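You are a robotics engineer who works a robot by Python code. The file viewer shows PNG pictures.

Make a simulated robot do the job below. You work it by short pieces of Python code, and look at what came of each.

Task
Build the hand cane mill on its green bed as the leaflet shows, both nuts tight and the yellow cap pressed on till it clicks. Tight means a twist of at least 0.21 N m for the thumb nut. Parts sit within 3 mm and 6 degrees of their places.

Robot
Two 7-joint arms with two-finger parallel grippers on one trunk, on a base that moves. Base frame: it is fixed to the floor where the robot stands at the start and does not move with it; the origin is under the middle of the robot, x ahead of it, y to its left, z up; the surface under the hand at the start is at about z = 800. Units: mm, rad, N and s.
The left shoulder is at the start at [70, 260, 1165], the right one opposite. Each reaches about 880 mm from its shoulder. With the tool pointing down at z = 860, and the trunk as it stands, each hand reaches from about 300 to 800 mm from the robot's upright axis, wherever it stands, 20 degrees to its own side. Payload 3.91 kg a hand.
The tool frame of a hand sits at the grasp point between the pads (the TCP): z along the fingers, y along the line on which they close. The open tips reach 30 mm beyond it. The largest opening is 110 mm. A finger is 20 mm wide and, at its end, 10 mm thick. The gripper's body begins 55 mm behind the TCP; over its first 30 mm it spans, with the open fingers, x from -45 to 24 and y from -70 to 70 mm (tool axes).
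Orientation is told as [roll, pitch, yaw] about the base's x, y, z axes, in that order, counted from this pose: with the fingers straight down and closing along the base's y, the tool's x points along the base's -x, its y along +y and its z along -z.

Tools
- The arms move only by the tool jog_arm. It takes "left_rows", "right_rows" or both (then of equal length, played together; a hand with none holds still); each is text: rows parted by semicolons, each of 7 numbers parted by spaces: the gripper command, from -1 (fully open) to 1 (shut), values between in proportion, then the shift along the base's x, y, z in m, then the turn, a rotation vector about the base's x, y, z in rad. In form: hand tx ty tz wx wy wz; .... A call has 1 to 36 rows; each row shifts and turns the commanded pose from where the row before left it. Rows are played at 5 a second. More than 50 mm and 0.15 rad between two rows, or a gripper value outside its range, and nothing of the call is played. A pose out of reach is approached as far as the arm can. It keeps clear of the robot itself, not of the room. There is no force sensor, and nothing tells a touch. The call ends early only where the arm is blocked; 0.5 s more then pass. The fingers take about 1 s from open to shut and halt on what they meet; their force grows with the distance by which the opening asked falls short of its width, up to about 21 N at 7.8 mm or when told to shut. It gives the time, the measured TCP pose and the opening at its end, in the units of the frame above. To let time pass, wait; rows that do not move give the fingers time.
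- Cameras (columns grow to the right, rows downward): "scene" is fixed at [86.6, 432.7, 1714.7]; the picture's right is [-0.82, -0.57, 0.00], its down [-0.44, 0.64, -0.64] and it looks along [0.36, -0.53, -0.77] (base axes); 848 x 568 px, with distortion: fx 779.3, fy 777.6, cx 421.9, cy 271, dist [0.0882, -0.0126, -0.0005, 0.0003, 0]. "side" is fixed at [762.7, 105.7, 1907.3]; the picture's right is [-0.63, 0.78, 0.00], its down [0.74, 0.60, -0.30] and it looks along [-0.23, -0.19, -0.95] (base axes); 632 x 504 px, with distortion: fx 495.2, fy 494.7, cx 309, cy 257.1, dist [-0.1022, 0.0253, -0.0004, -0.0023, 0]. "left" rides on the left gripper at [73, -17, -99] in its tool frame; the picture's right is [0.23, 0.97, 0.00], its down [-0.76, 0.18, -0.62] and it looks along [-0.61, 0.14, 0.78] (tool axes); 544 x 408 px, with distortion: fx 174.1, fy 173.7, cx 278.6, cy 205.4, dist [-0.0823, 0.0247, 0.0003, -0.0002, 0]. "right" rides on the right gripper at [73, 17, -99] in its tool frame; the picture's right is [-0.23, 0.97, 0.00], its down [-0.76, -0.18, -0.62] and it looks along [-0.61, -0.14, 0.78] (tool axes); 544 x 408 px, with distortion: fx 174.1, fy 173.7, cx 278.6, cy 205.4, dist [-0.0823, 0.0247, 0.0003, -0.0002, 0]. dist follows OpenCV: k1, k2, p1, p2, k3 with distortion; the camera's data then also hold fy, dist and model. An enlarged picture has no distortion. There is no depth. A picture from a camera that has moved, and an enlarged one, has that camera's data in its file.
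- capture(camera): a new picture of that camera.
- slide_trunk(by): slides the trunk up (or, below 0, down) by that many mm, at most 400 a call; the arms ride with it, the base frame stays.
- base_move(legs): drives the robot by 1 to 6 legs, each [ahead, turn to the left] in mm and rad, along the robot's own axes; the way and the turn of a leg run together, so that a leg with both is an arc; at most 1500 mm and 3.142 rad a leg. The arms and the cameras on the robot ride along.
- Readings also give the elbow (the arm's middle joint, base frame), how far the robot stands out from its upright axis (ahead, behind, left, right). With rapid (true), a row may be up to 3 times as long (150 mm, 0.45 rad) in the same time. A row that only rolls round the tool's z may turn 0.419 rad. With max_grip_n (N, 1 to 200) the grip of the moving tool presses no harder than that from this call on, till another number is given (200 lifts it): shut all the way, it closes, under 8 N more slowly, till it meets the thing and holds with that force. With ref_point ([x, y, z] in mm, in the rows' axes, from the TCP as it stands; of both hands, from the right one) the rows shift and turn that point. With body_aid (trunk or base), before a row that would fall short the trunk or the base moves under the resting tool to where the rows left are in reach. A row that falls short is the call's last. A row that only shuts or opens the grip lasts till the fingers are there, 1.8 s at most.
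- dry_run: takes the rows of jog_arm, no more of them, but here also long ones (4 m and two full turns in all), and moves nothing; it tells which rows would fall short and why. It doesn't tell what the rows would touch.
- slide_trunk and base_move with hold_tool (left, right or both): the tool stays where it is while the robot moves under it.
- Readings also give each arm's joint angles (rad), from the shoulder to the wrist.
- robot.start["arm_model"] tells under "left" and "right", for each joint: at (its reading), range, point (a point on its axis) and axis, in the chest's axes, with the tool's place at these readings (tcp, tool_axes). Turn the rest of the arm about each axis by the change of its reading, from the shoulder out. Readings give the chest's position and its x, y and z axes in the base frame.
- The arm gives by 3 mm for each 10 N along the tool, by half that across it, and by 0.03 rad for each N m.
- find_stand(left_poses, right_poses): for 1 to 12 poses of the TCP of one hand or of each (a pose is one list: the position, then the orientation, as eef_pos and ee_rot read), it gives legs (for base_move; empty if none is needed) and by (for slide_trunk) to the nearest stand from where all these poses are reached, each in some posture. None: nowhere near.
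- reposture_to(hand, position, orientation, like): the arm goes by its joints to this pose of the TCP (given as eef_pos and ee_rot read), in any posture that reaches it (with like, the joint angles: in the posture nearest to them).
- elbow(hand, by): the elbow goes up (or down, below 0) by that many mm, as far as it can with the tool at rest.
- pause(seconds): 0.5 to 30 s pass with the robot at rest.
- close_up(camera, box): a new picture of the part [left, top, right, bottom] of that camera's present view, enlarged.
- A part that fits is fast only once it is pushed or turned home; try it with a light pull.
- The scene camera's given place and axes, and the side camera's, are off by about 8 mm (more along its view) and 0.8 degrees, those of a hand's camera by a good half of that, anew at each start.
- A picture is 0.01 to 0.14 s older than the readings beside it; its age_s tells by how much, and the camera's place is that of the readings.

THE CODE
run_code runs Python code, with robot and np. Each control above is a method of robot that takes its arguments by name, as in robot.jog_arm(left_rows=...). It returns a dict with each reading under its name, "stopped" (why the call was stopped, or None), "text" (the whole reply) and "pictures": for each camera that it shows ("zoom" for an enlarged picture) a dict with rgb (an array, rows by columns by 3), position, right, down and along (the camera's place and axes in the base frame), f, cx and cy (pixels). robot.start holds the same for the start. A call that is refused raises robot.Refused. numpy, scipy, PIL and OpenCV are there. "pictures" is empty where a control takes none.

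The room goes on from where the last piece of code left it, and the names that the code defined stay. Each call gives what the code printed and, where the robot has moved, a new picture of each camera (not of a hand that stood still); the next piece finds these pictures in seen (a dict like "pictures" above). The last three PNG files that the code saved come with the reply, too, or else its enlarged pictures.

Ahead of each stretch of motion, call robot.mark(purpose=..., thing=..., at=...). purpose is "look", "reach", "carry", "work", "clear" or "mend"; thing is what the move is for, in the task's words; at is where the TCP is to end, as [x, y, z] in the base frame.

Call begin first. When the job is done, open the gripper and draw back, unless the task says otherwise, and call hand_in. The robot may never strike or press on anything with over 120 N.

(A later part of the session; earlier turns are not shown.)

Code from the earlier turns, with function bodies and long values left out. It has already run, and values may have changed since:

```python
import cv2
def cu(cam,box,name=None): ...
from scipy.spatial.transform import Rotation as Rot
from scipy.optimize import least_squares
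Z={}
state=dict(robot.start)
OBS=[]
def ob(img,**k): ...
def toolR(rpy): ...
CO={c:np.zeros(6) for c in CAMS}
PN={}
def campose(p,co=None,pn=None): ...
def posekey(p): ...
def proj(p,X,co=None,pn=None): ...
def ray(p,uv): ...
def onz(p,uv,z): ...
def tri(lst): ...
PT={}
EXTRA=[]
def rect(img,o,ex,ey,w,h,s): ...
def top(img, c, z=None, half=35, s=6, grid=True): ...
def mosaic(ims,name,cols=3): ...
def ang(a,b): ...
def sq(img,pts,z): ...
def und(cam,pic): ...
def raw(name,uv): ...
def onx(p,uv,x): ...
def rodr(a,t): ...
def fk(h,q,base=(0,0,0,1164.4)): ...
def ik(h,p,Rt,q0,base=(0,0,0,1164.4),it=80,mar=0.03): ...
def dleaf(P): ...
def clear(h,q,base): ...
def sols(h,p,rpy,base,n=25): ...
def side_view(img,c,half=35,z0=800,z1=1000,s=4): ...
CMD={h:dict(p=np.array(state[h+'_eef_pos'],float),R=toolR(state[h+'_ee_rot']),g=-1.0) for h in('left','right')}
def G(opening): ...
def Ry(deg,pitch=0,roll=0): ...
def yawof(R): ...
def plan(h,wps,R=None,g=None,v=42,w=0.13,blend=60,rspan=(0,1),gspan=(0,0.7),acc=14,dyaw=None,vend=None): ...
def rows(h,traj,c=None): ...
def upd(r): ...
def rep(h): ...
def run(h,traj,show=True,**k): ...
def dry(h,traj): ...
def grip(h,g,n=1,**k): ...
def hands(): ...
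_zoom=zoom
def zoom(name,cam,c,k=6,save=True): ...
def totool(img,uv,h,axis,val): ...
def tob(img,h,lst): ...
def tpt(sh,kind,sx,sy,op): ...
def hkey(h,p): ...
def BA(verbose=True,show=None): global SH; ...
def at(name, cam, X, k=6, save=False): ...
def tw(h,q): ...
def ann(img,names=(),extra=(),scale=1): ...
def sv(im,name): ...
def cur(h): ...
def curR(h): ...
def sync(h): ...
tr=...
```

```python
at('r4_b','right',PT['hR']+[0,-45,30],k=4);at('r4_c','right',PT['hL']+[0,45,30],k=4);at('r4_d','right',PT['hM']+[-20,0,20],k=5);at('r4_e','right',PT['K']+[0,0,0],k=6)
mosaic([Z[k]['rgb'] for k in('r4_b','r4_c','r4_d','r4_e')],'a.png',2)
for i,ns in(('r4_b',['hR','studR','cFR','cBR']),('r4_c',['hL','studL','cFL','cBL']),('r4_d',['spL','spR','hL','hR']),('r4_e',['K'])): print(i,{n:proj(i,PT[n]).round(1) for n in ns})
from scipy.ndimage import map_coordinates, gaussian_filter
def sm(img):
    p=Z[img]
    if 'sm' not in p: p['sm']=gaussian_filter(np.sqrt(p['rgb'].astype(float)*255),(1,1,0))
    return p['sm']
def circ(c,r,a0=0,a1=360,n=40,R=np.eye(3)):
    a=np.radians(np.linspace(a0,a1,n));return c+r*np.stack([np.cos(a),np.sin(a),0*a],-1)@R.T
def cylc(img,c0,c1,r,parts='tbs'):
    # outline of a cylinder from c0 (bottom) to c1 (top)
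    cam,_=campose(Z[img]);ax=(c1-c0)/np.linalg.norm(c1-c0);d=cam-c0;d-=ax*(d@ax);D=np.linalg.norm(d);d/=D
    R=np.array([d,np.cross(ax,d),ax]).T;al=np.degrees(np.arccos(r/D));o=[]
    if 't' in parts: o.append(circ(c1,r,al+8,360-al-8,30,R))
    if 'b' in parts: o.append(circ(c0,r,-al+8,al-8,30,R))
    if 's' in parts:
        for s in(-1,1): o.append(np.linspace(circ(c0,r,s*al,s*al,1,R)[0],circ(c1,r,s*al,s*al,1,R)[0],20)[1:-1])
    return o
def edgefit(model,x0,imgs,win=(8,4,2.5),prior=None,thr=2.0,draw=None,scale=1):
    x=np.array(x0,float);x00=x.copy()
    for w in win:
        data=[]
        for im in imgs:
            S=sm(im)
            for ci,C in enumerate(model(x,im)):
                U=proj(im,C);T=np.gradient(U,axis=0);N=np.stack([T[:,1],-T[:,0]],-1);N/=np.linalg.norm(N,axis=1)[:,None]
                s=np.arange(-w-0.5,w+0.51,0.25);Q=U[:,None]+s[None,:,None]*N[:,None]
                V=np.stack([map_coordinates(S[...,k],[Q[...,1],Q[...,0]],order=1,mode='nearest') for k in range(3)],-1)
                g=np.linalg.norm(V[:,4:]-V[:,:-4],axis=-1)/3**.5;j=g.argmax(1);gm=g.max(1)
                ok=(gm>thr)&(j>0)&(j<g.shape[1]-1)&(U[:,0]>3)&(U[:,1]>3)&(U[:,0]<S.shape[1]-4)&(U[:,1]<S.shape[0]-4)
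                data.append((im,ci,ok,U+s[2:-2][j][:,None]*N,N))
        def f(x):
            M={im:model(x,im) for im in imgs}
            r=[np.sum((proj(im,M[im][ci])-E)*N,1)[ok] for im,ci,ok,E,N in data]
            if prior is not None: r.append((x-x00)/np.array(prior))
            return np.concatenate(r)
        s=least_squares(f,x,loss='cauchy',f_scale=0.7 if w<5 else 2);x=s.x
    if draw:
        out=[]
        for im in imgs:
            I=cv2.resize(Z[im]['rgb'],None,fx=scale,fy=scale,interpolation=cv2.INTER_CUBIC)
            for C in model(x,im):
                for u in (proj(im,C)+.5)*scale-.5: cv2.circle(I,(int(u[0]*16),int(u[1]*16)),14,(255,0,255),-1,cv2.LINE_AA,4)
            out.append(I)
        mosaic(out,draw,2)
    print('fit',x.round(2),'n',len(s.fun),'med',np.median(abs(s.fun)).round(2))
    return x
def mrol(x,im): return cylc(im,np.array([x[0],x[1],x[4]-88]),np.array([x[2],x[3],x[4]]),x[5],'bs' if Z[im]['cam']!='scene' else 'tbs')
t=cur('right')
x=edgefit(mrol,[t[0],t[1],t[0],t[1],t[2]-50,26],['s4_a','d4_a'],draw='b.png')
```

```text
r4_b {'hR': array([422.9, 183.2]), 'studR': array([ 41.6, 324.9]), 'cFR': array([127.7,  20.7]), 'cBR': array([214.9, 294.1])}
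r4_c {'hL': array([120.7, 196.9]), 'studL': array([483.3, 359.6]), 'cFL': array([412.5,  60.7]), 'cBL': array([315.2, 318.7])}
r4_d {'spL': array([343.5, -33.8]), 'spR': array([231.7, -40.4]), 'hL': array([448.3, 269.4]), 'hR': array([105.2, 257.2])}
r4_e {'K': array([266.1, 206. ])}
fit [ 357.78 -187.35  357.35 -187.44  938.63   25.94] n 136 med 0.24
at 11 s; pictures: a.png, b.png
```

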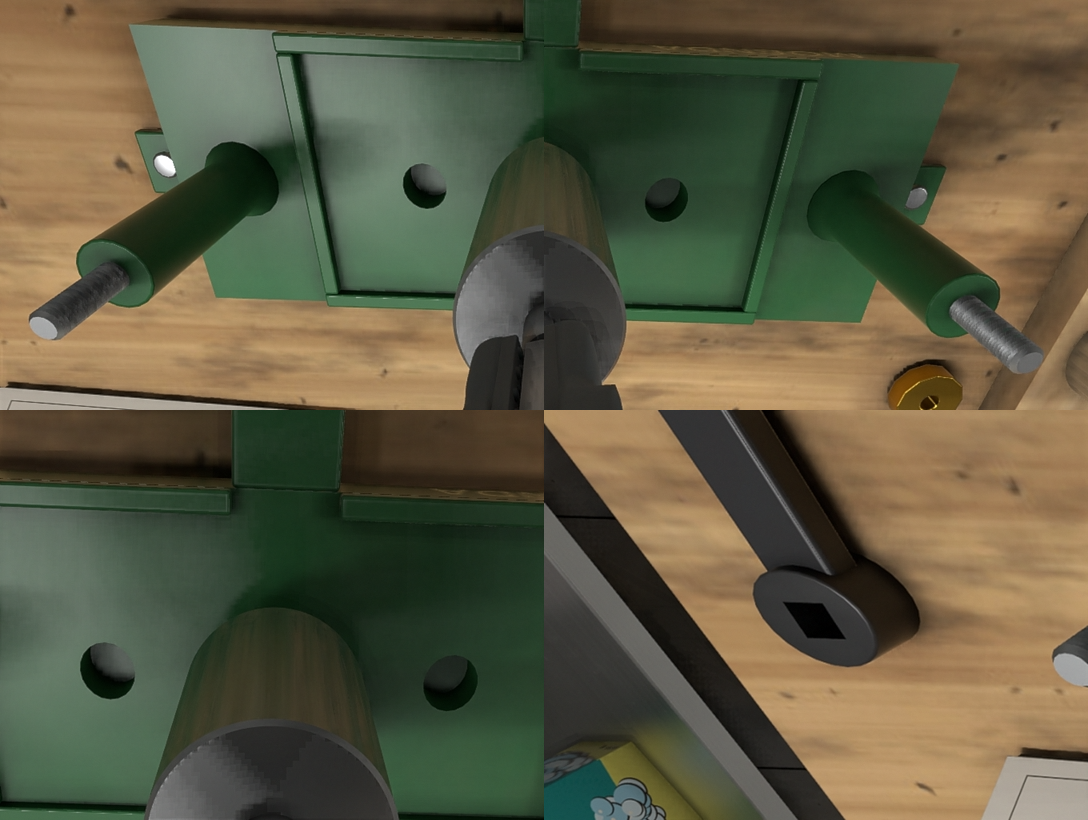

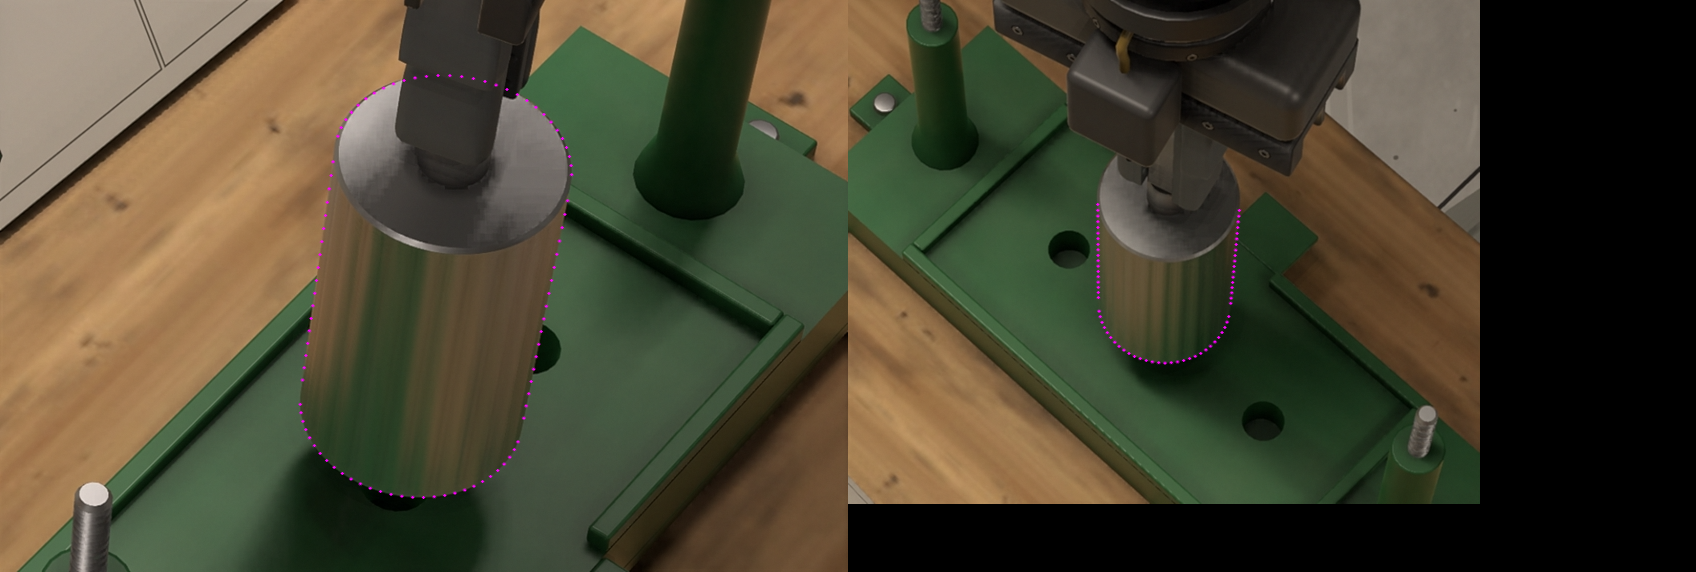

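```python
ob('r4_b',hR=(424.7,185.7),studR=(43,327),cFR=(130,24.5),cBR=(216,297),boltR=(164.5,166))
ob('r4_c',hL=(666.5-544,199.3),studL=(1023.5-544,364),cFL=(958-544,64),cBL=(861-544,322))
ob('r4_d',hR=(107.3,670.3-410),hL=(450.5-0,682.7-410))
ob('r4_e',K=(814.5-544,620.5-410))
tob('d4_a','right',[('r2',-1,-1,(169.5,31)),('r1',-1,1,(360,126)),('r2',-1,1,(416,154))])
OBS[:]=[o for o in OBS if o[:2]!=('r4_b','boltR')]
PSIG=np.array([.6,.6,.6,.003,.003,.003])
def dist(P,a,b): return np.linalg.norm(P[a]-P[b])
EXTRA[:]=[lambda P,co,pn: np.array([dist(P,'studL','studR')-250,dist(P,'cBL','cBR')-300,dist(P,'cFL','cFR')-300])/0.3,
  lambda P,co,pn: np.r_[((P['studL']+P['studR'])/2-P['hM'])[:2],((P['hL']+P['hR'])/2-P['hM'])[:2]]/0.1]
BA(show=['hL','hM','hR','studL','studR','R2','R3','K','sp1','N1'])
x=edgefit(mrol,x,['s4_a','d4_a'])
```

```text
scene [ -2.7  -1.1 -13.4] [ 0.03 -0.49 -0.77]
side [ 6.5 -4.   1. ] [-0.06  0.17 -0.12]
left [-3.8 -0.4  3.2] [-0.07  0.06 -0.18]
right [ 2.  -1.6 -2.6] [ 0.07  0.15 -0.17]
shape [ 23.6  23.   25.1  45.8 -64.4   5.6  16.4 -48.9   9.7   0.7  29.1]
pn left [ 567.2  281.9 1118.4] [ 0.13  0.25 -0.4 ] [ 0.04  0.08 -0.14]
pn right [ 358.8 -188.   989.2] [-0.5   0.03 -0.16] [-0.23  0.04  0.  ]
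pn right [ 358.8 -141.5 1203.2] [ 0.46 -0.13  0.56] [-0.01  0.15  0.07]
pn right [ 533.7   78.7 1028.4] [-0.03 -0.23 -0.03] [-0.23 -0.31  0.04]
K [ 387.3 -499.   817.6] [0.8 0.7 1.3]
N1 [472.5   9.4 815. ] [0.5 0.4 1.1]
R2 [442.2  87.5 950.8] [0.4 0.4 1.1]
R3 [353.1  95.8 950.7] [0.4 0.4 1.1]
hL [ 363.  -132.5  822.6] [0.5 0.4 1.1]
hM [ 358.3 -186.4  822.6] [0.5 0.4 1.1]
hR [ 353.5 -240.3  822.6] [0.5 0.4 1.1]
sp1 [818.4 -75.3 799.2] [0.7 0.7 1.2]
studL [369.6 -62.  946.6] [0.4 0.4 1.1]
studR [ 347.1 -311.   946.8] [0.6 0.4 1.1]
res r1_a R1 [1.  4.7]
rms 0.7900564855395149
fit [ 357.97 -187.83  357.55 -187.85  938.82   25.96] n 138 med 0.24
at 11 s; pictures: none, as the robot has not moved
```

```python
def step(h,p,R=None,n=1,g=None,show=True):
    # shift the aim by (p - measured), in n rows
    sync(h);c=CMD[h];p=np.array(p,float);R=c['R'] if R is None else R
    rv=Rot.from_matrix(R@c['R'].T).as_rotvec();g=c['g'] if g is None else g
    return run(h,[(g,c['p']+(p-c['p'])*k/n,Rot.from_rotvec(rv*k/n).as_matrix()@c['R']) for k in range(1,n+1)],show=show)
def rel(h,d,n=1,dyaw=0,g=None,show=True):
    c=CMD[h];g=c['g'] if g is None else g;d=np.array(d,float)
    return run(h,[(g,c['p']+d*k/n,rodr([0,0,1],np.radians(dyaw)*k/n)@c['R']) for k in range(1,n+1)],show=show)
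step('right',[359.05,-186.6,984],n=2)
e=np.array([359.05,-186.6])-cur('right')[:2];print(e)
if np.linalg.norm(e)<0.5:
    r=rel('right',[e[0],e[1],-12],n=4)
```

```text
right t 11.5 pos [357.4, -185.3, 984.5] rpy [ 0.11 -0.17 10.03] open 11.0 err [-1.7  1.3  0.5] [-0.    0.    0.11] q [2.274, 0.394, -2.173, 2.473, -0.899, 0.188, -2.939] elb [352.0, -384.1, 1385.7] chest [1.6, -1.2, 1167.5]
[ 1.65 -1.3 ]
at 11 s; pictures: scene, right, side
```

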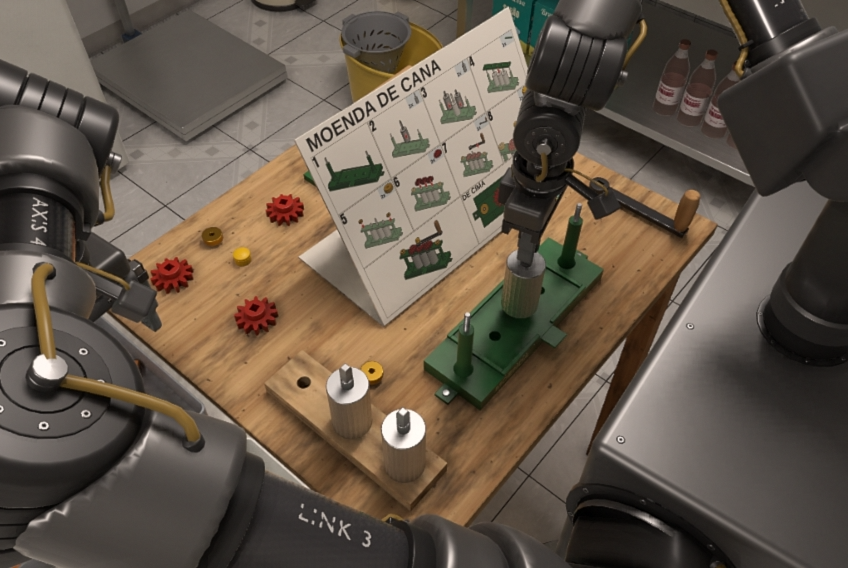

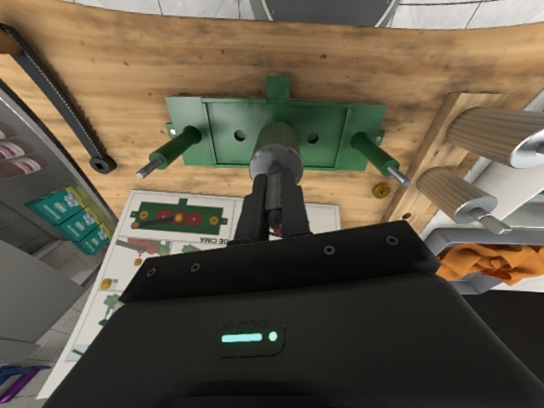

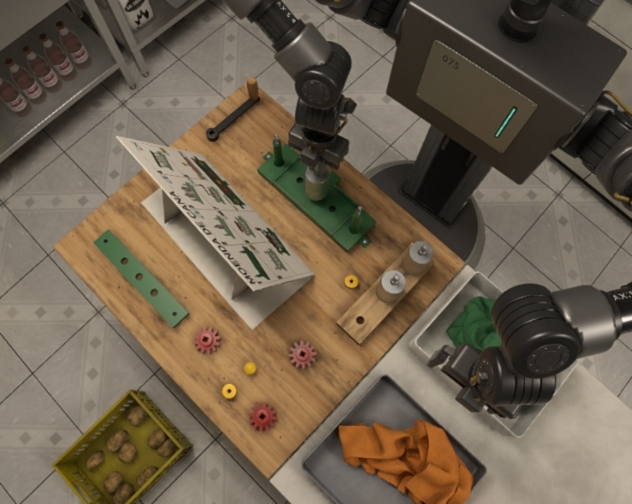

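```python
r=robot.capture(camera='right');print(r['text']);print(r['pictures']['right']['position'],Z['r4_a']['position'])
def meas_roller(draw=None,dz=-50.4):
    at('s_t','scene',tw('right',[0,0,95]));at('d_t','side',tw('right',[0,0,95]));t=cur('right')
    return edgefit(mrol,[t[0]-.8,t[1],t[0]-1.2,t[1],t[2]+dz,26],['s_t','d_t'],draw=draw,win=(10,5,2.5))
x=meas_roller('b.png')
for q,t in (([2.288, 0.405, -2.173, 2.471, -0.901, 0.206, -2.948],(1.4,-1.2,0,1167.5)),(state['right_joint angles'],(1.6,-1.2,0,1167.5))): print(fk('right',q,t)[0])
```

```text
taken
[ 282.2 -182.4 1083.4] [ 283.8 -183.6 1087.8]
fit [ 357.47 -185.69  357.06 -185.62  933.74   25.96] n 142 med 0.26
[ 359.47611191 -188.95356086  989.58021878]
[ 358.8122069  -186.40848872  984.88643995]
at 11 s; pictures: b.png
```

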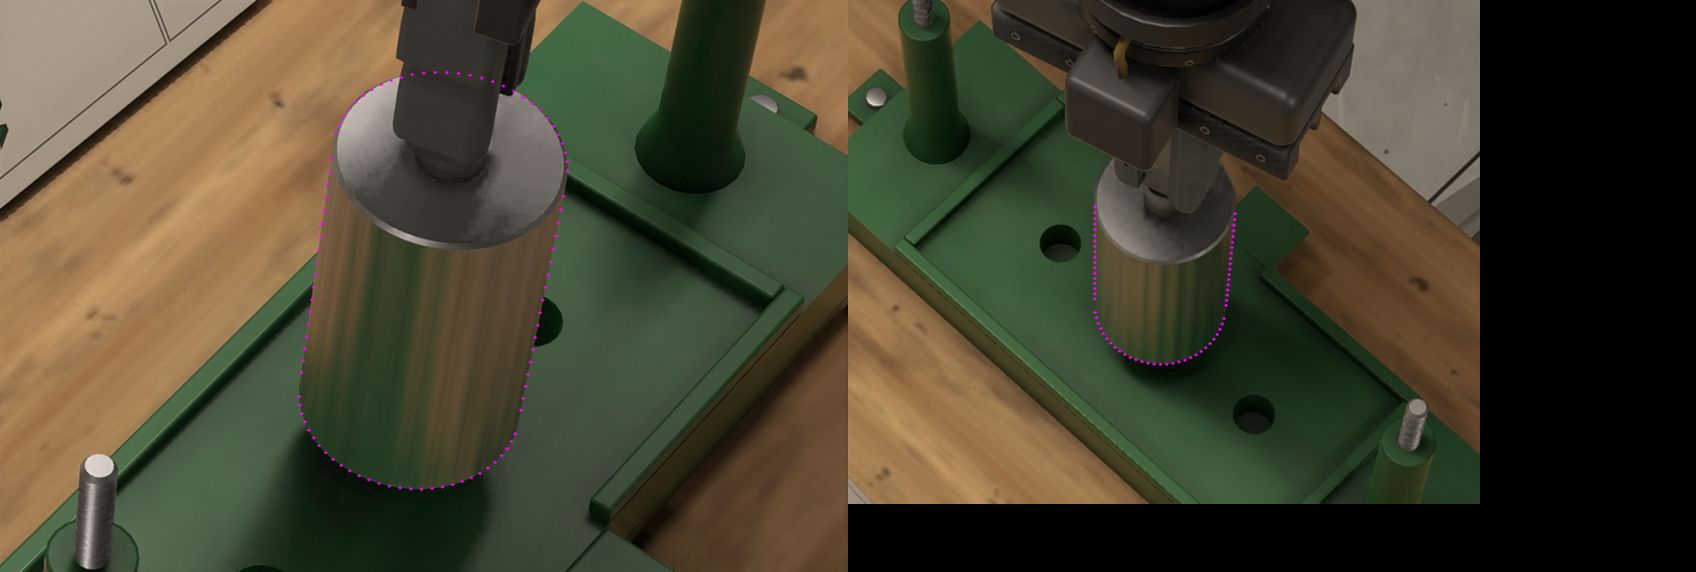

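```python
rel('right',[0.75,-0.7,-2],n=1)
x=meas_roller();e=PT['hM'][:2]-x[:2]-[0.08,0];print(e)
if np.linalg.norm(e)<0.6:
    rel('right',[e[0],e[1],-9],n=3)
    x=meas_roller('b.png');print(PT['hM'][:2]-x[:2])
```

```text
right t 12.4 pos [359.9, -185.9, 983.1] rpy [ 0.11 -0.17  9.91] open 11.0 err [0.1 1.4 1.1] [0. 0. 0.] q [2.269, 0.396, -2.176, 2.471, -0.901, 0.185, -2.943] elb [357.3, -380.7, 1384.0] chest [1.6, -1.2, 1167.5]
fit [ 358.38 -186.11  357.95 -186.06  932.23   25.96] n 135 med 0.26
[-0.14997837 -0.33673778]
right t 13.3 pos [359.2, -186.8, 974.2] rpy [ 0.11 -0.17  9.91] open 11.0 err [-0.5  0.8  1.2] [0. 0. 0.] q [2.244, 0.389, -2.182, 2.471, -0.904, 0.155, -2.941] elb [357.8, -380.2, 1377.6] chest [1.6, -1.3, 1167.5]
fit [ 358.24 -186.21  357.81 -186.3   923.53   26.01] n 143 med 0.26
[ 0.06207109 -0.23936253]
at 13 s; pictures: scene, right, side, b.png
```

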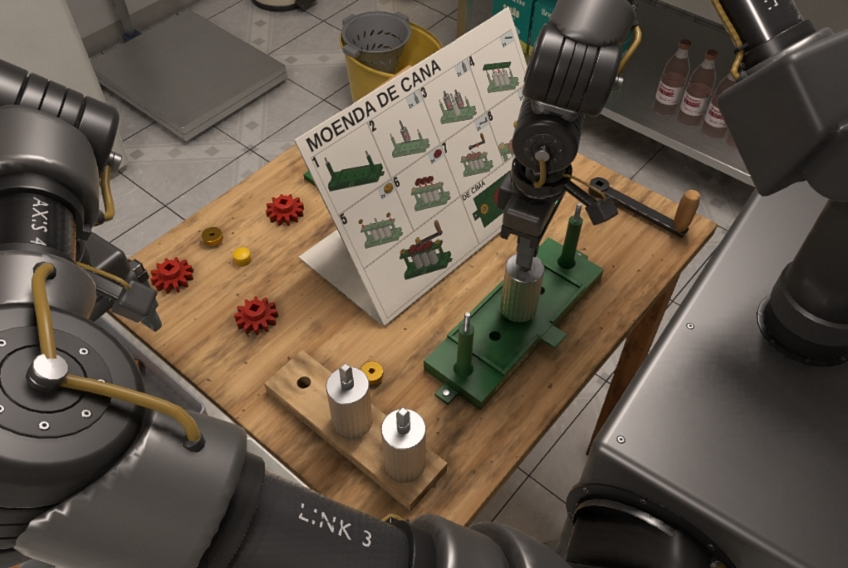

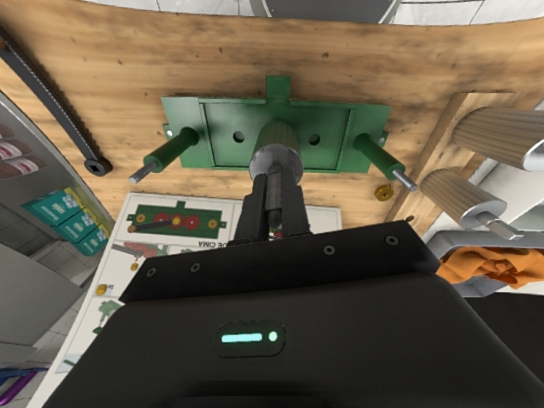

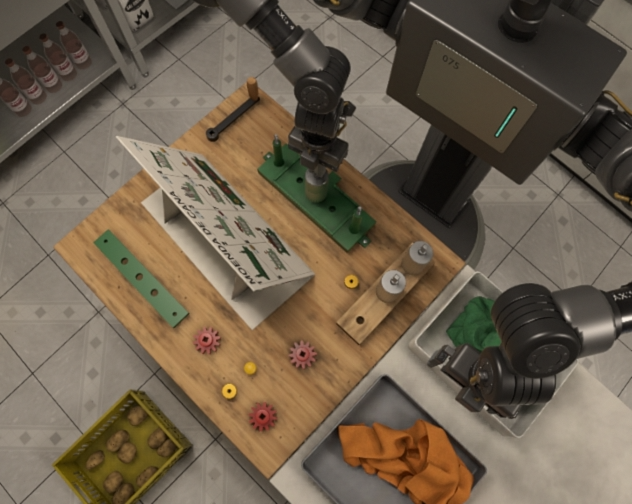

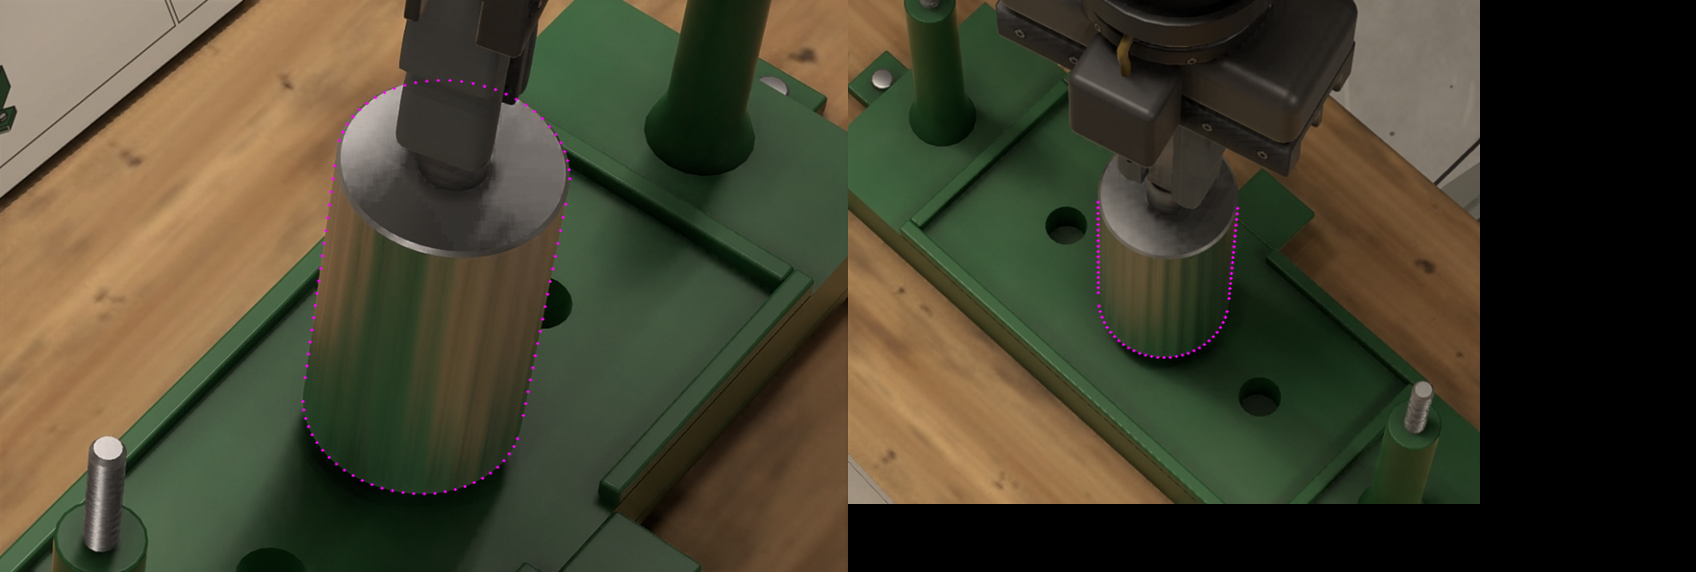

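```python
rel('right',[0,-0.15,-13],n=4)
x=meas_roller('b.png');print(PT['hM'][:2]-x[:2])
```

```text
right t 14.4 pos [357.9, -185.5, 962.6] rpy [ 0.11 -0.29 10.03] open 11.0 err [-1.8  2.3  2.6] [ 0.02 -0.11  0.11] q [2.185, 0.4, -2.152, 2.475, -0.948, 0.119, -2.937] elb [373.1, -379.9, 1361.2] chest [0.3, 0.6, 1166.7]
fit [ 357.83 -186.14  357.41 -186.17  911.66   25.98] n 133 med 0.29
[ 0.47143442 -0.30356417]
at 14 s; pictures: scene, right, side, b.png
```

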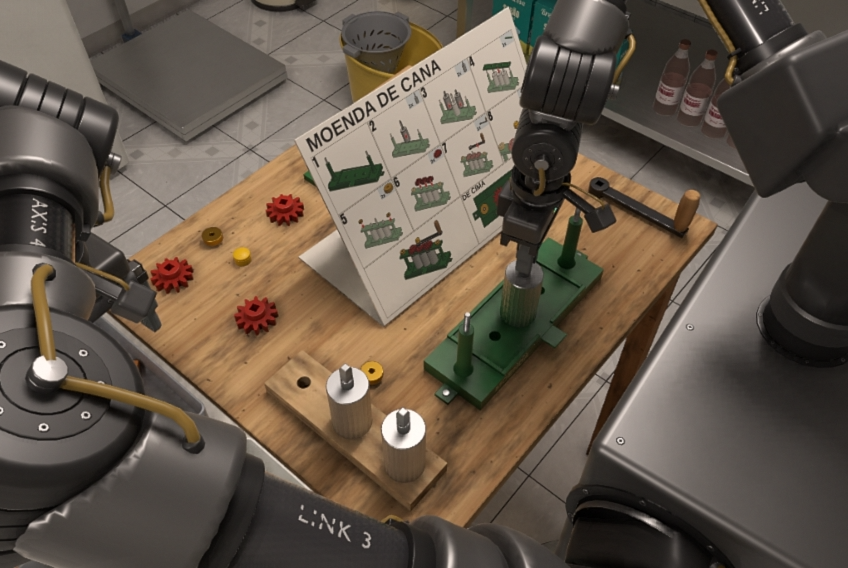

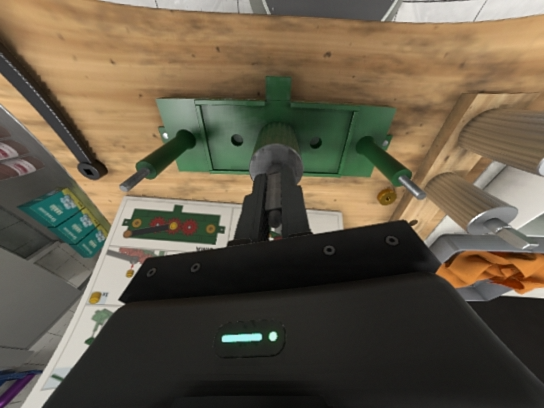

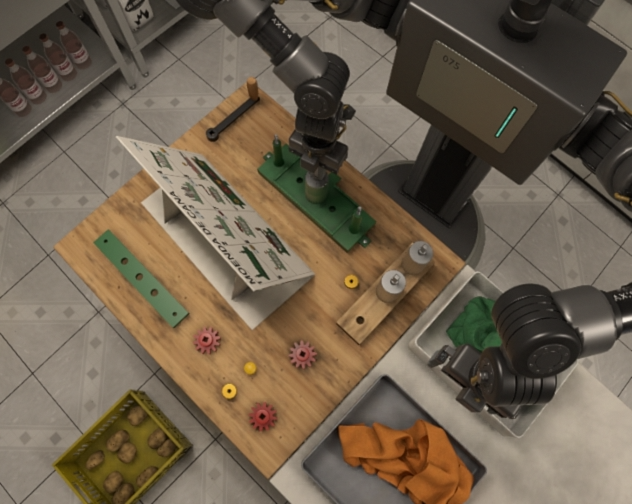

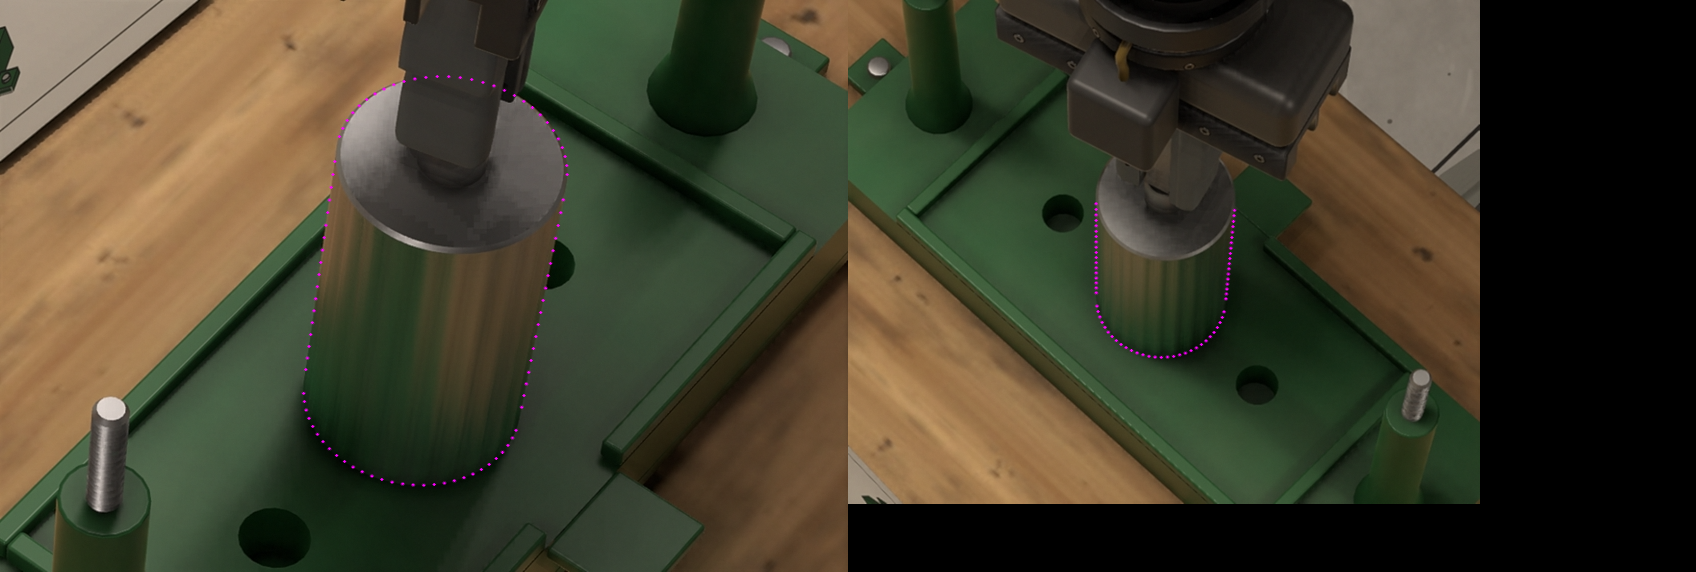

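```python
CMD['right']['p']=np.array([357.7,-186.2,960.4]);CMD['right']['R']=Ry(9.93,-0.17,0.11)
for tgt in (PT['R2'],PT['R3']):
    tr=plan('right',[[357.7,-186.2,1045],[tgt[0],tgt[1],1035],[tgt[0],tgt[1],958]],R=Ry(-5.2),blend=[25,45],rspan=(0.25,0.7))
    dry('right',tr)
robot.mark(purpose='clear',thing='tall middle roller',at=[357.7,-186.2,1030])
grip('right',G(34))
robot.mark(purpose='reach',thing='first short roller',at=[442.2,87.5,958.5])
tgt=PT['R2']
tr=plan('right',[[357.7,-186.2,1050],[tgt[0],tgt[1],1040],[tgt[0],tgt[1],960]],R=Ry(-5.2),blend=[25,45],rspan=(0.25,0.7),v=40,acc=9,vend=(25,10))
run('right',tr)
at('r5_a','right',tw('right',[0,0,25]),k=5,save=True);p=at('s5_a','scene',tw('right',[0,0,10]),save=True);p=at('s5_b','scene',PT['hM']+[0,0,105],save=True)
```

```text
14 every row is in reach
13 every row is in reach
right t 15.2 pos [356.5, -186.3, 960.5] rpy [ 0.17 -0.29  9.91] open 33.9 err [-1.2 -0.1  0.1] [ 0.08 -0.1  -0.02] q [2.178, 0.396, -2.152, 2.475, -0.948, 0.113, -2.936] elb [372.8, -383.3, 1357.5] chest [-0.2, 0.2, 1166.6]
right t 19.1 pos [441.5, 88.5, 958.7] rpy [-0.11  0.29 -5.27] open 33.9 err [-0.7  1.  -1.3] [-0.09  0.3  -0.07] q [2.091, -0.281, -2.047, 1.607, -0.92, 0.482, -2.695] elb [383.0, -129.4, 1326.5] chest [0.5, 0.0, 1165.1]
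at 19 s; pictures: scene, right, side, r5_a.png, s5_a.png, s5_b.png
```

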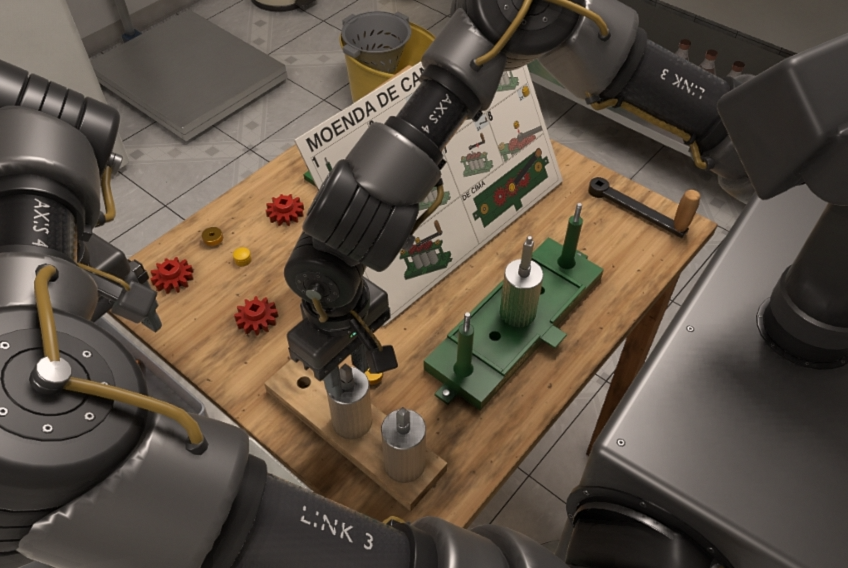

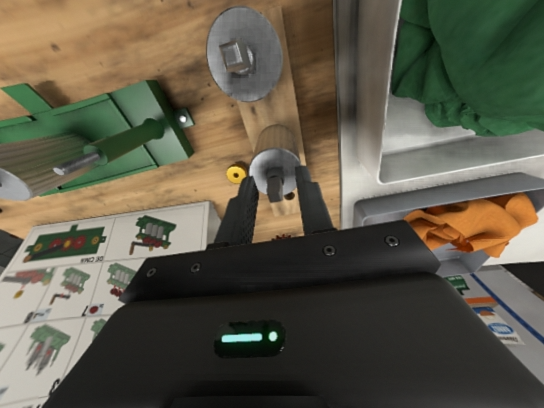

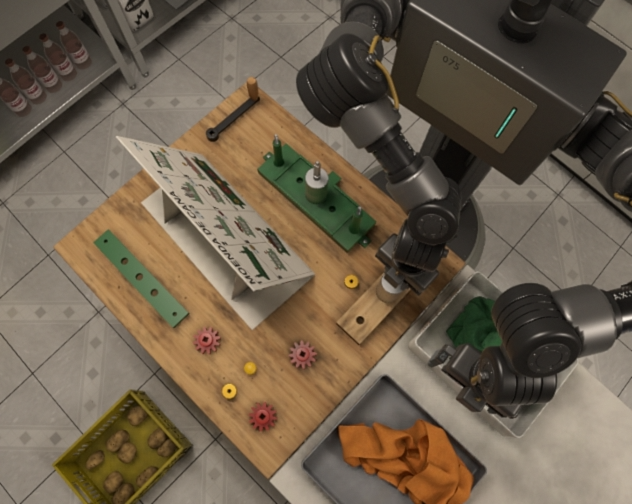

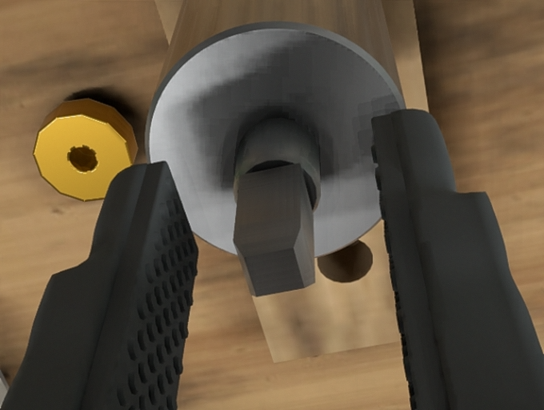

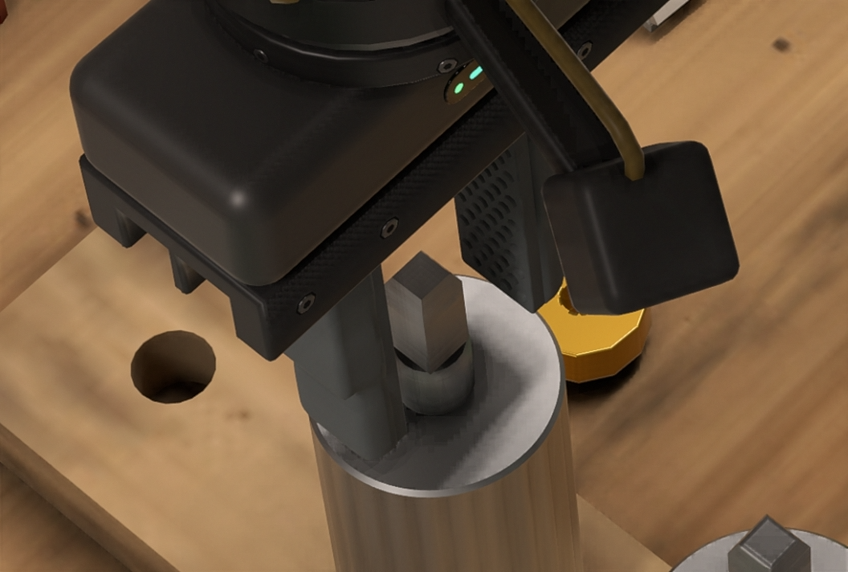

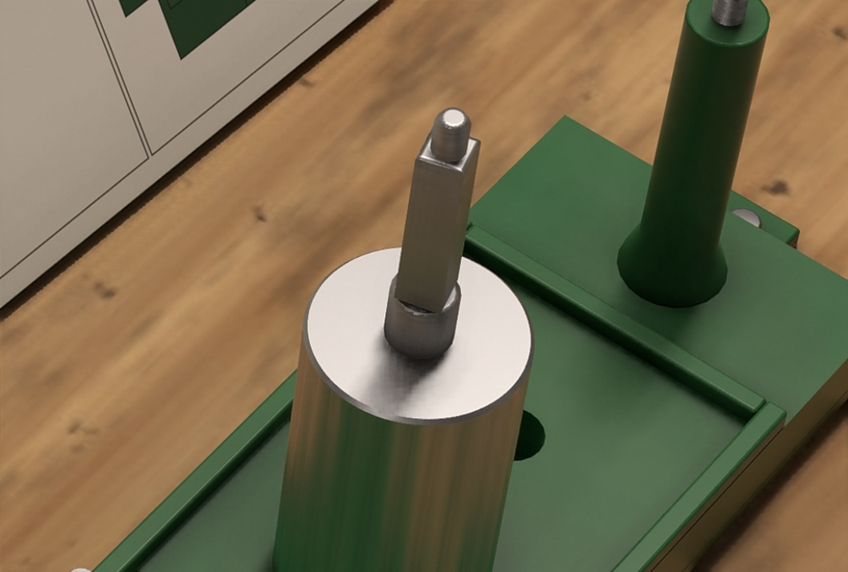

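```python
for k in ('r0_bed','r1_a','r2_a','r3_a','r4_a','r5_a','l0_g'):
    p=Z[k];R=toolR(p['rot']);print(k,((p['position']-p['tcp'])@R).round(2),(p['right']@R).round(4),(p['along']@R).round(4))
```

```text
r0_bed [ 71.73  16.65 -99.57] [-0.2261  0.9741  0.0023] [-0.6055 -0.1423  0.783 ]
r1_a [ 74.15  16.55 -98.91] [-2.263e-01  9.740e-01 -7.000e-04] [-0.6053 -0.1401  0.7836]
r2_a [ 73.49  15.83 -98.07] [-2.253e-01  9.743e-01 -6.000e-04] [-0.6064 -0.1397  0.7828]
r3_a [ 73.1   17.38 -98.4 ] [-0.2273  0.9738  0.0013] [-0.6081 -0.143   0.781 ]
r4_a [ 72.83  17.44 -98.78] [-2.290e-01  9.734e-01 -8.000e-04] [-0.6063 -0.142   0.7824]
r5_a [  73.08   18.01 -100.17] [-0.2272  0.9738  0.0011] [-0.6058 -0.1422  0.7829]
l0_g [ 72.82 -18.43 -97.9 ] [2.255e-01 9.742e-01 4.000e-04] [-0.607   0.1403  0.7823]
at 19 s; pictures: none, as the robot has not moved
```

```python
MNT={'right':np.array([73,17,-99.]),'left':np.array([73,-17,-99.])}
def mntR(h):
    s=1 if h=='right' else -1;al=np.array([-73,-17*s,94.2]);al/=np.linalg.norm(al);ri=np.array([-17*s,73,0.]);ri/=np.linalg.norm(ri)
    return np.array([ri,np.cross(al,ri),al]).T
print(mntR('right').T.round(4))
PMEAN={}
def fix(p):
    if 'tcp' not in p or p.get('fixed'): return
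    h=p['cam'];R=toolR(p['rot']);Rc=Rot.from_matrix(np.array([p['right'],p['down'],p['along']]).T).as_matrix()
    R2=Rc@mntR(h).T;t2=p['position']-R@MNT[h]
    PMEAN[posekey(p)]=np.r_[(t2-p['tcp'])/2,Rot.from_matrix(R2@R.T).as_rotvec()/2]
    PN.setdefault(posekey(p),PMEAN[posekey(p)].copy())
    p['position']=p['tcp']+R@MNT[h];p['right'],p['down'],p['along']=(R@mntR(h)).T;p['fixed']=True
for p in Z.values(): fix(p)
def zoom(name,cam,c,k=6,save=True):
    p=_zoom(name,cam,c,k,save);p['hands']=hands();fix(p);return p
class _PS:
    pass
import types
# prior of each hand pose: mean of the two noisy readings
PSIG=np.array([50,50,50,1,1,1.])
EXTRA.append(lambda P,co,pn: np.concatenate([(v-PMEAN.get(k,np.zeros(6)))/np.array([.45,.45,.45,.0012,.0012,.0012]) for k,v in pn.items()]))
def intool(img,uv,val,axis=2):
    p=Z[img];h=p['cam'];Rm=mntR(h);c=MNT[h]+Rm@CO[h][:3];Rc=Rm@Rot.from_rotvec(CO[h][3:]).as_matrix();uv=np.array(uv,float)
    d=np.stack([(uv[...,0]-p['cx'])/p['f'],(uv[...,1]-p['cy'])/p['f'],np.ones(uv.shape[:-1])],-1)@Rc.T
    return c+d*((val-c[axis])/d[...,axis])[...,None]
ob('r5_a',R2=(274,271.5),N1=(82,158))
ob('s5_a',R2=(421,275))
tob('s5_a','right',[('r2',1,1,(306.5,303)),('r1',1,1,(390,228)),('r1',1,-1,(585,50))])
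tob('r5_a','right',[('t',1,-1,(165,161)),('t',1,1,(372,115))])
BA(show=['hL','hM','hR','studL','studR','R2','R3','K','sp1','N1'])
print(intool('r5_a',(274,271.5),8))
```

```text
[[-0.2268  0.9739  0.    ]
 [-0.7621 -0.1775 -0.6226]
 [-0.6064 -0.1412  0.7825]]
scene [ -2.   -0.9 -13.1] [ 0.09 -0.54 -0.79]
side [ 5.9 -3.4  0.6] [-0.03  0.19 -0.16]
left [-5.2 -0.9  3.3] [-0.05 -0.   -0.13]
right [ 1.8 -0.2 -3. ] [ 0.09  0.14 -0.25]
shape [ 23.8  23.4  25.2  46.  -65.    5.6  16.2 -49.2   9.8   1.   29.1]
pn left [ 567.2  281.9 1118.4] [ 0.51 -0.2  -0.8 ] [ 0.   -0.01 -0.06]
pn right [ 358.8 -188.   989.2] [-0.46  0.16 -0.37] [-0.02  0.02 -0.1 ]
pn right [ 358.8 -141.5 1203.2] [ 0.94 -0.38  0.63] [-0.08  0.08  0.06]
pn right [441.5  88.5 958.7] [-0.42  0.28  0.62] [ 0.02 -0.01  0.01]
pn right [ 533.7   78.7 1028.4] [-0.39 -0.16  0.05] [-0.01  0.01  0.02]
K [ 388.3 -498.7  818.8] [0.6 0.7 1.2]
N1 [473.    9.2 816.3] [0.4 0.3 1.1]
R2 [443.1  87.2 951.3] [0.3 0.3 1. ]
R3 [353.5  95.4 951.4] [0.3 0.3 1. ]
hL [ 363.6 -132.6  824.1] [0.4 0.3 1. ]
hM [ 358.9 -186.5  824.1] [0.4 0.3 1. ]
hR [ 354.1 -240.3  824.1] [0.4 0.3 1. ]
sp1 [818.7 -75.1 800.7] [0.6 0.5 1.1]
studL [370.2 -62.1 947.7] [0.4 0.3 1. ]
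studR [ 347.8 -311.   947.9] [0.5 0.4 1. ]
res r1_d CAP [-0.7  3.9]
rms 0.6438829066301587
[-2.21402711 -1.338135    8.        ]
at 19 s; pictures: none, as the robot has not moved
```

```python
rel('right',[2.0,-1.5,0],g=G(20),show=False)
grip('right',1.0)
at('r6_a','right',tw('right',[0,0,25]),k=5);print(intool('r6_a',(274,271.5),8))
CMD['right']['p']=np.array([443.1,87.2,959.3])
robot.mark(purpose='carry',thing='first short roller',at=[354.1,-240.3,962])
hR=PT['hR'];hM=PT['hM']
tr=plan('right',[[443.1,87.2,1040],[448,-60,1060],[440,-246,1055],[hR[0]-0.3,hR[1]-3,1045],[hR[0]-0.2,hR[1]-2,989]],R=Ry(-5.2),v=32,acc=7,blend=[45,60,45,25],vend=(40,12))
P=np.array([t[1] for t in tr]);print(len(tr),[np.linalg.norm(P[:,:2]-q[:2],axis=1).min().round(1) for q in(hM,PT['studL'],PT['studR'])])
r=dry('right',tr)
assert 'every row' in r['text']
run('right',tr)
x=meas_roller('b.png',dz=-49);print(PT['hR'][:2]-x[:2])
at('r7_a','right',tw('right',[0,0,25]),k=5);mosaic([Z['r6_a']['rgb'],Z['r7_a']['rgb']],'a.png',2)
```

```text
right t 20.8 pos [442.6, 87.2, 960.1] rpy [-0.11  0.29 -5.27] open 10.8 err [-1.6  1.2  0.1] [-0.09  0.3  -0.07] q [2.091, -0.278, -2.051, 1.604, -0.92, 0.483, -2.7] elb [387.2, -132.9, 1328.5] chest [0.5, -0.1, 1165.1]
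[-0.74236331 -0.98211706  8.        ]
23 [np.float64(56.0), np.float64(77.4), np.float64(68.4)]
23 right hand would fall short: row 15 (row 15: joint 3, 7 at its end (1 is at the shoulder); short by 11.0 mm and 0.0 rad; another posture of the arm reaches the last pose; with body_aid the robot looks for a place from which the rows are in reach)
Traceback (most recent call last):
  File "code38", line 11, in <module>
    assert 'every row' in r['text']
           ^^^^^^^^^^^^^^^^^^^^^^^^
AssertionError
at 21 s; pictures: scene, right, side, 143_zoom.png
```

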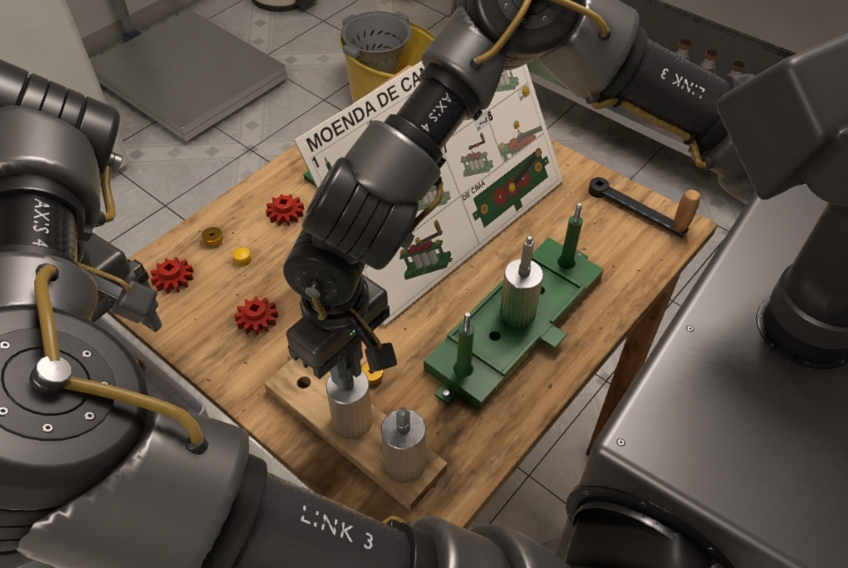

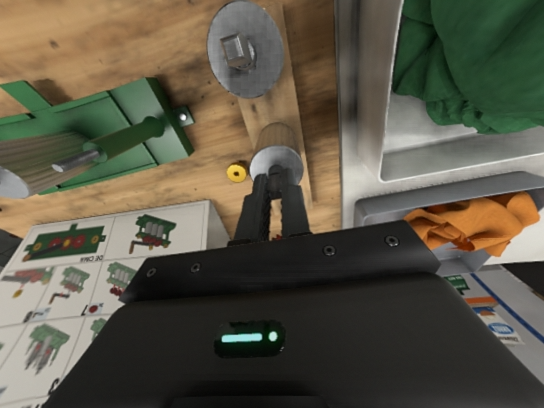

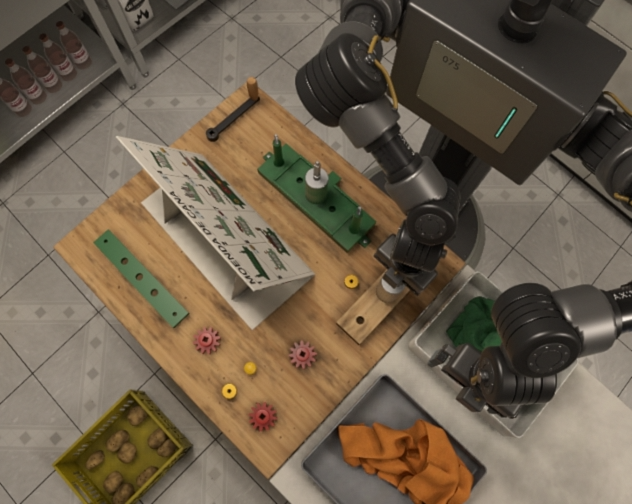

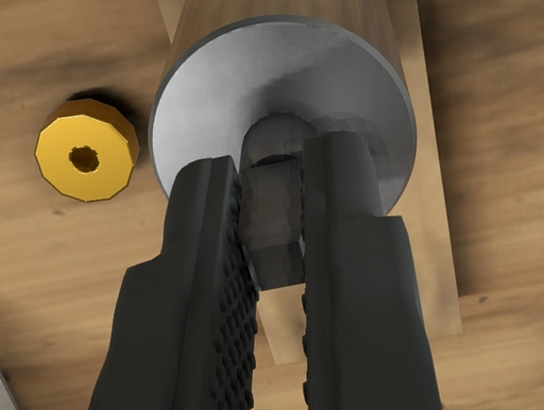

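```python
def wayR(yw,zz=1055,xx=440): return plan('right',[[443.1,87.2,1040],[448,-60,1060],[xx,-246,zz],[hR[0]-0.3,hR[1]-3,1045],[hR[0]-0.2,hR[1]-2,989]],R=Ry(yw),v=32,acc=7,blend=[45,60,45,25],vend=(40,12),rspan=(0.12,0.75))
for yw,zz,xx in((-95.2,1055,440),(-5.2,1045,425)):
    tr=wayR(yw,zz,xx);P=np.array([t[1] for t in tr]);print([np.linalg.norm(P[:,:2]-q[:2],axis=1).min().round(1) for q in(hM,PT['studL'],PT['studR'])]);dry('right',tr)
```

```text
[np.float64(56.0), np.float64(77.0), np.float64(68.4)]
25 every row is in reach
[np.float64(56.0), np.float64(75.6), np.float64(68.4)]
22 every row is in reach
at 21 s; pictures: scene, side
```

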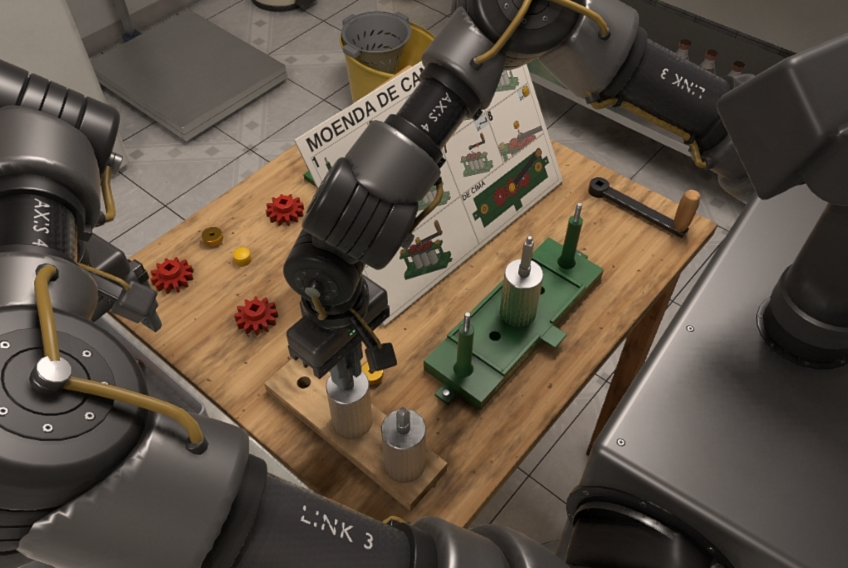

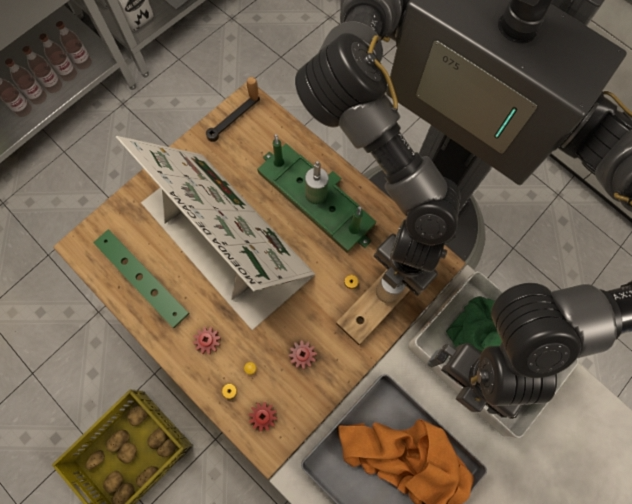

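```python
tr=plan('right',[[443.1,87.2,1040],[448,-60,1060],[440,-250,1055],[hR[0]-0.3,hR[1]-5,1045],[hR[0]-0.2,hR[1]-2.5,989]],R=Ry(-95.2),v=32,acc=7,blend=[45,60,45,25],vend=(40,12),rspan=(0.12,0.75))
run('right',tr)
x=meas_roller('b.png',dz=-49);print(PT['hR'][:2]-x[:2])
at('r7_a','right',tw('right',[0,0,25]),k=5);at('r7_b','right',tw('right',[0,0,80]),k=3);mosaic([Z['r7_a']['rgb'],Z['r7_b']['rgb']],'a.png',2)
```

```text
right t 26.3 pos [353.8, -244.7, 989.2] rpy [ -0.11   0.17 -95.23] open 10.8 err [-0.1 -1.9  0.2] [ 0.18  0.1  -0.03] q [2.423, 0.499, -2.41, 2.512, -0.803, 0.188, -1.283] elb [312.2, -423.2, 1409.2] chest [0.1, -0.0, 1165.2]
fit [ 353.45 -246.12  353.48 -245.26  940.51   25.86] n 108 med 0.31
[0.68451903 5.82578394]
at 26 s; pictures: scene, right, side, b.png, a.png
```

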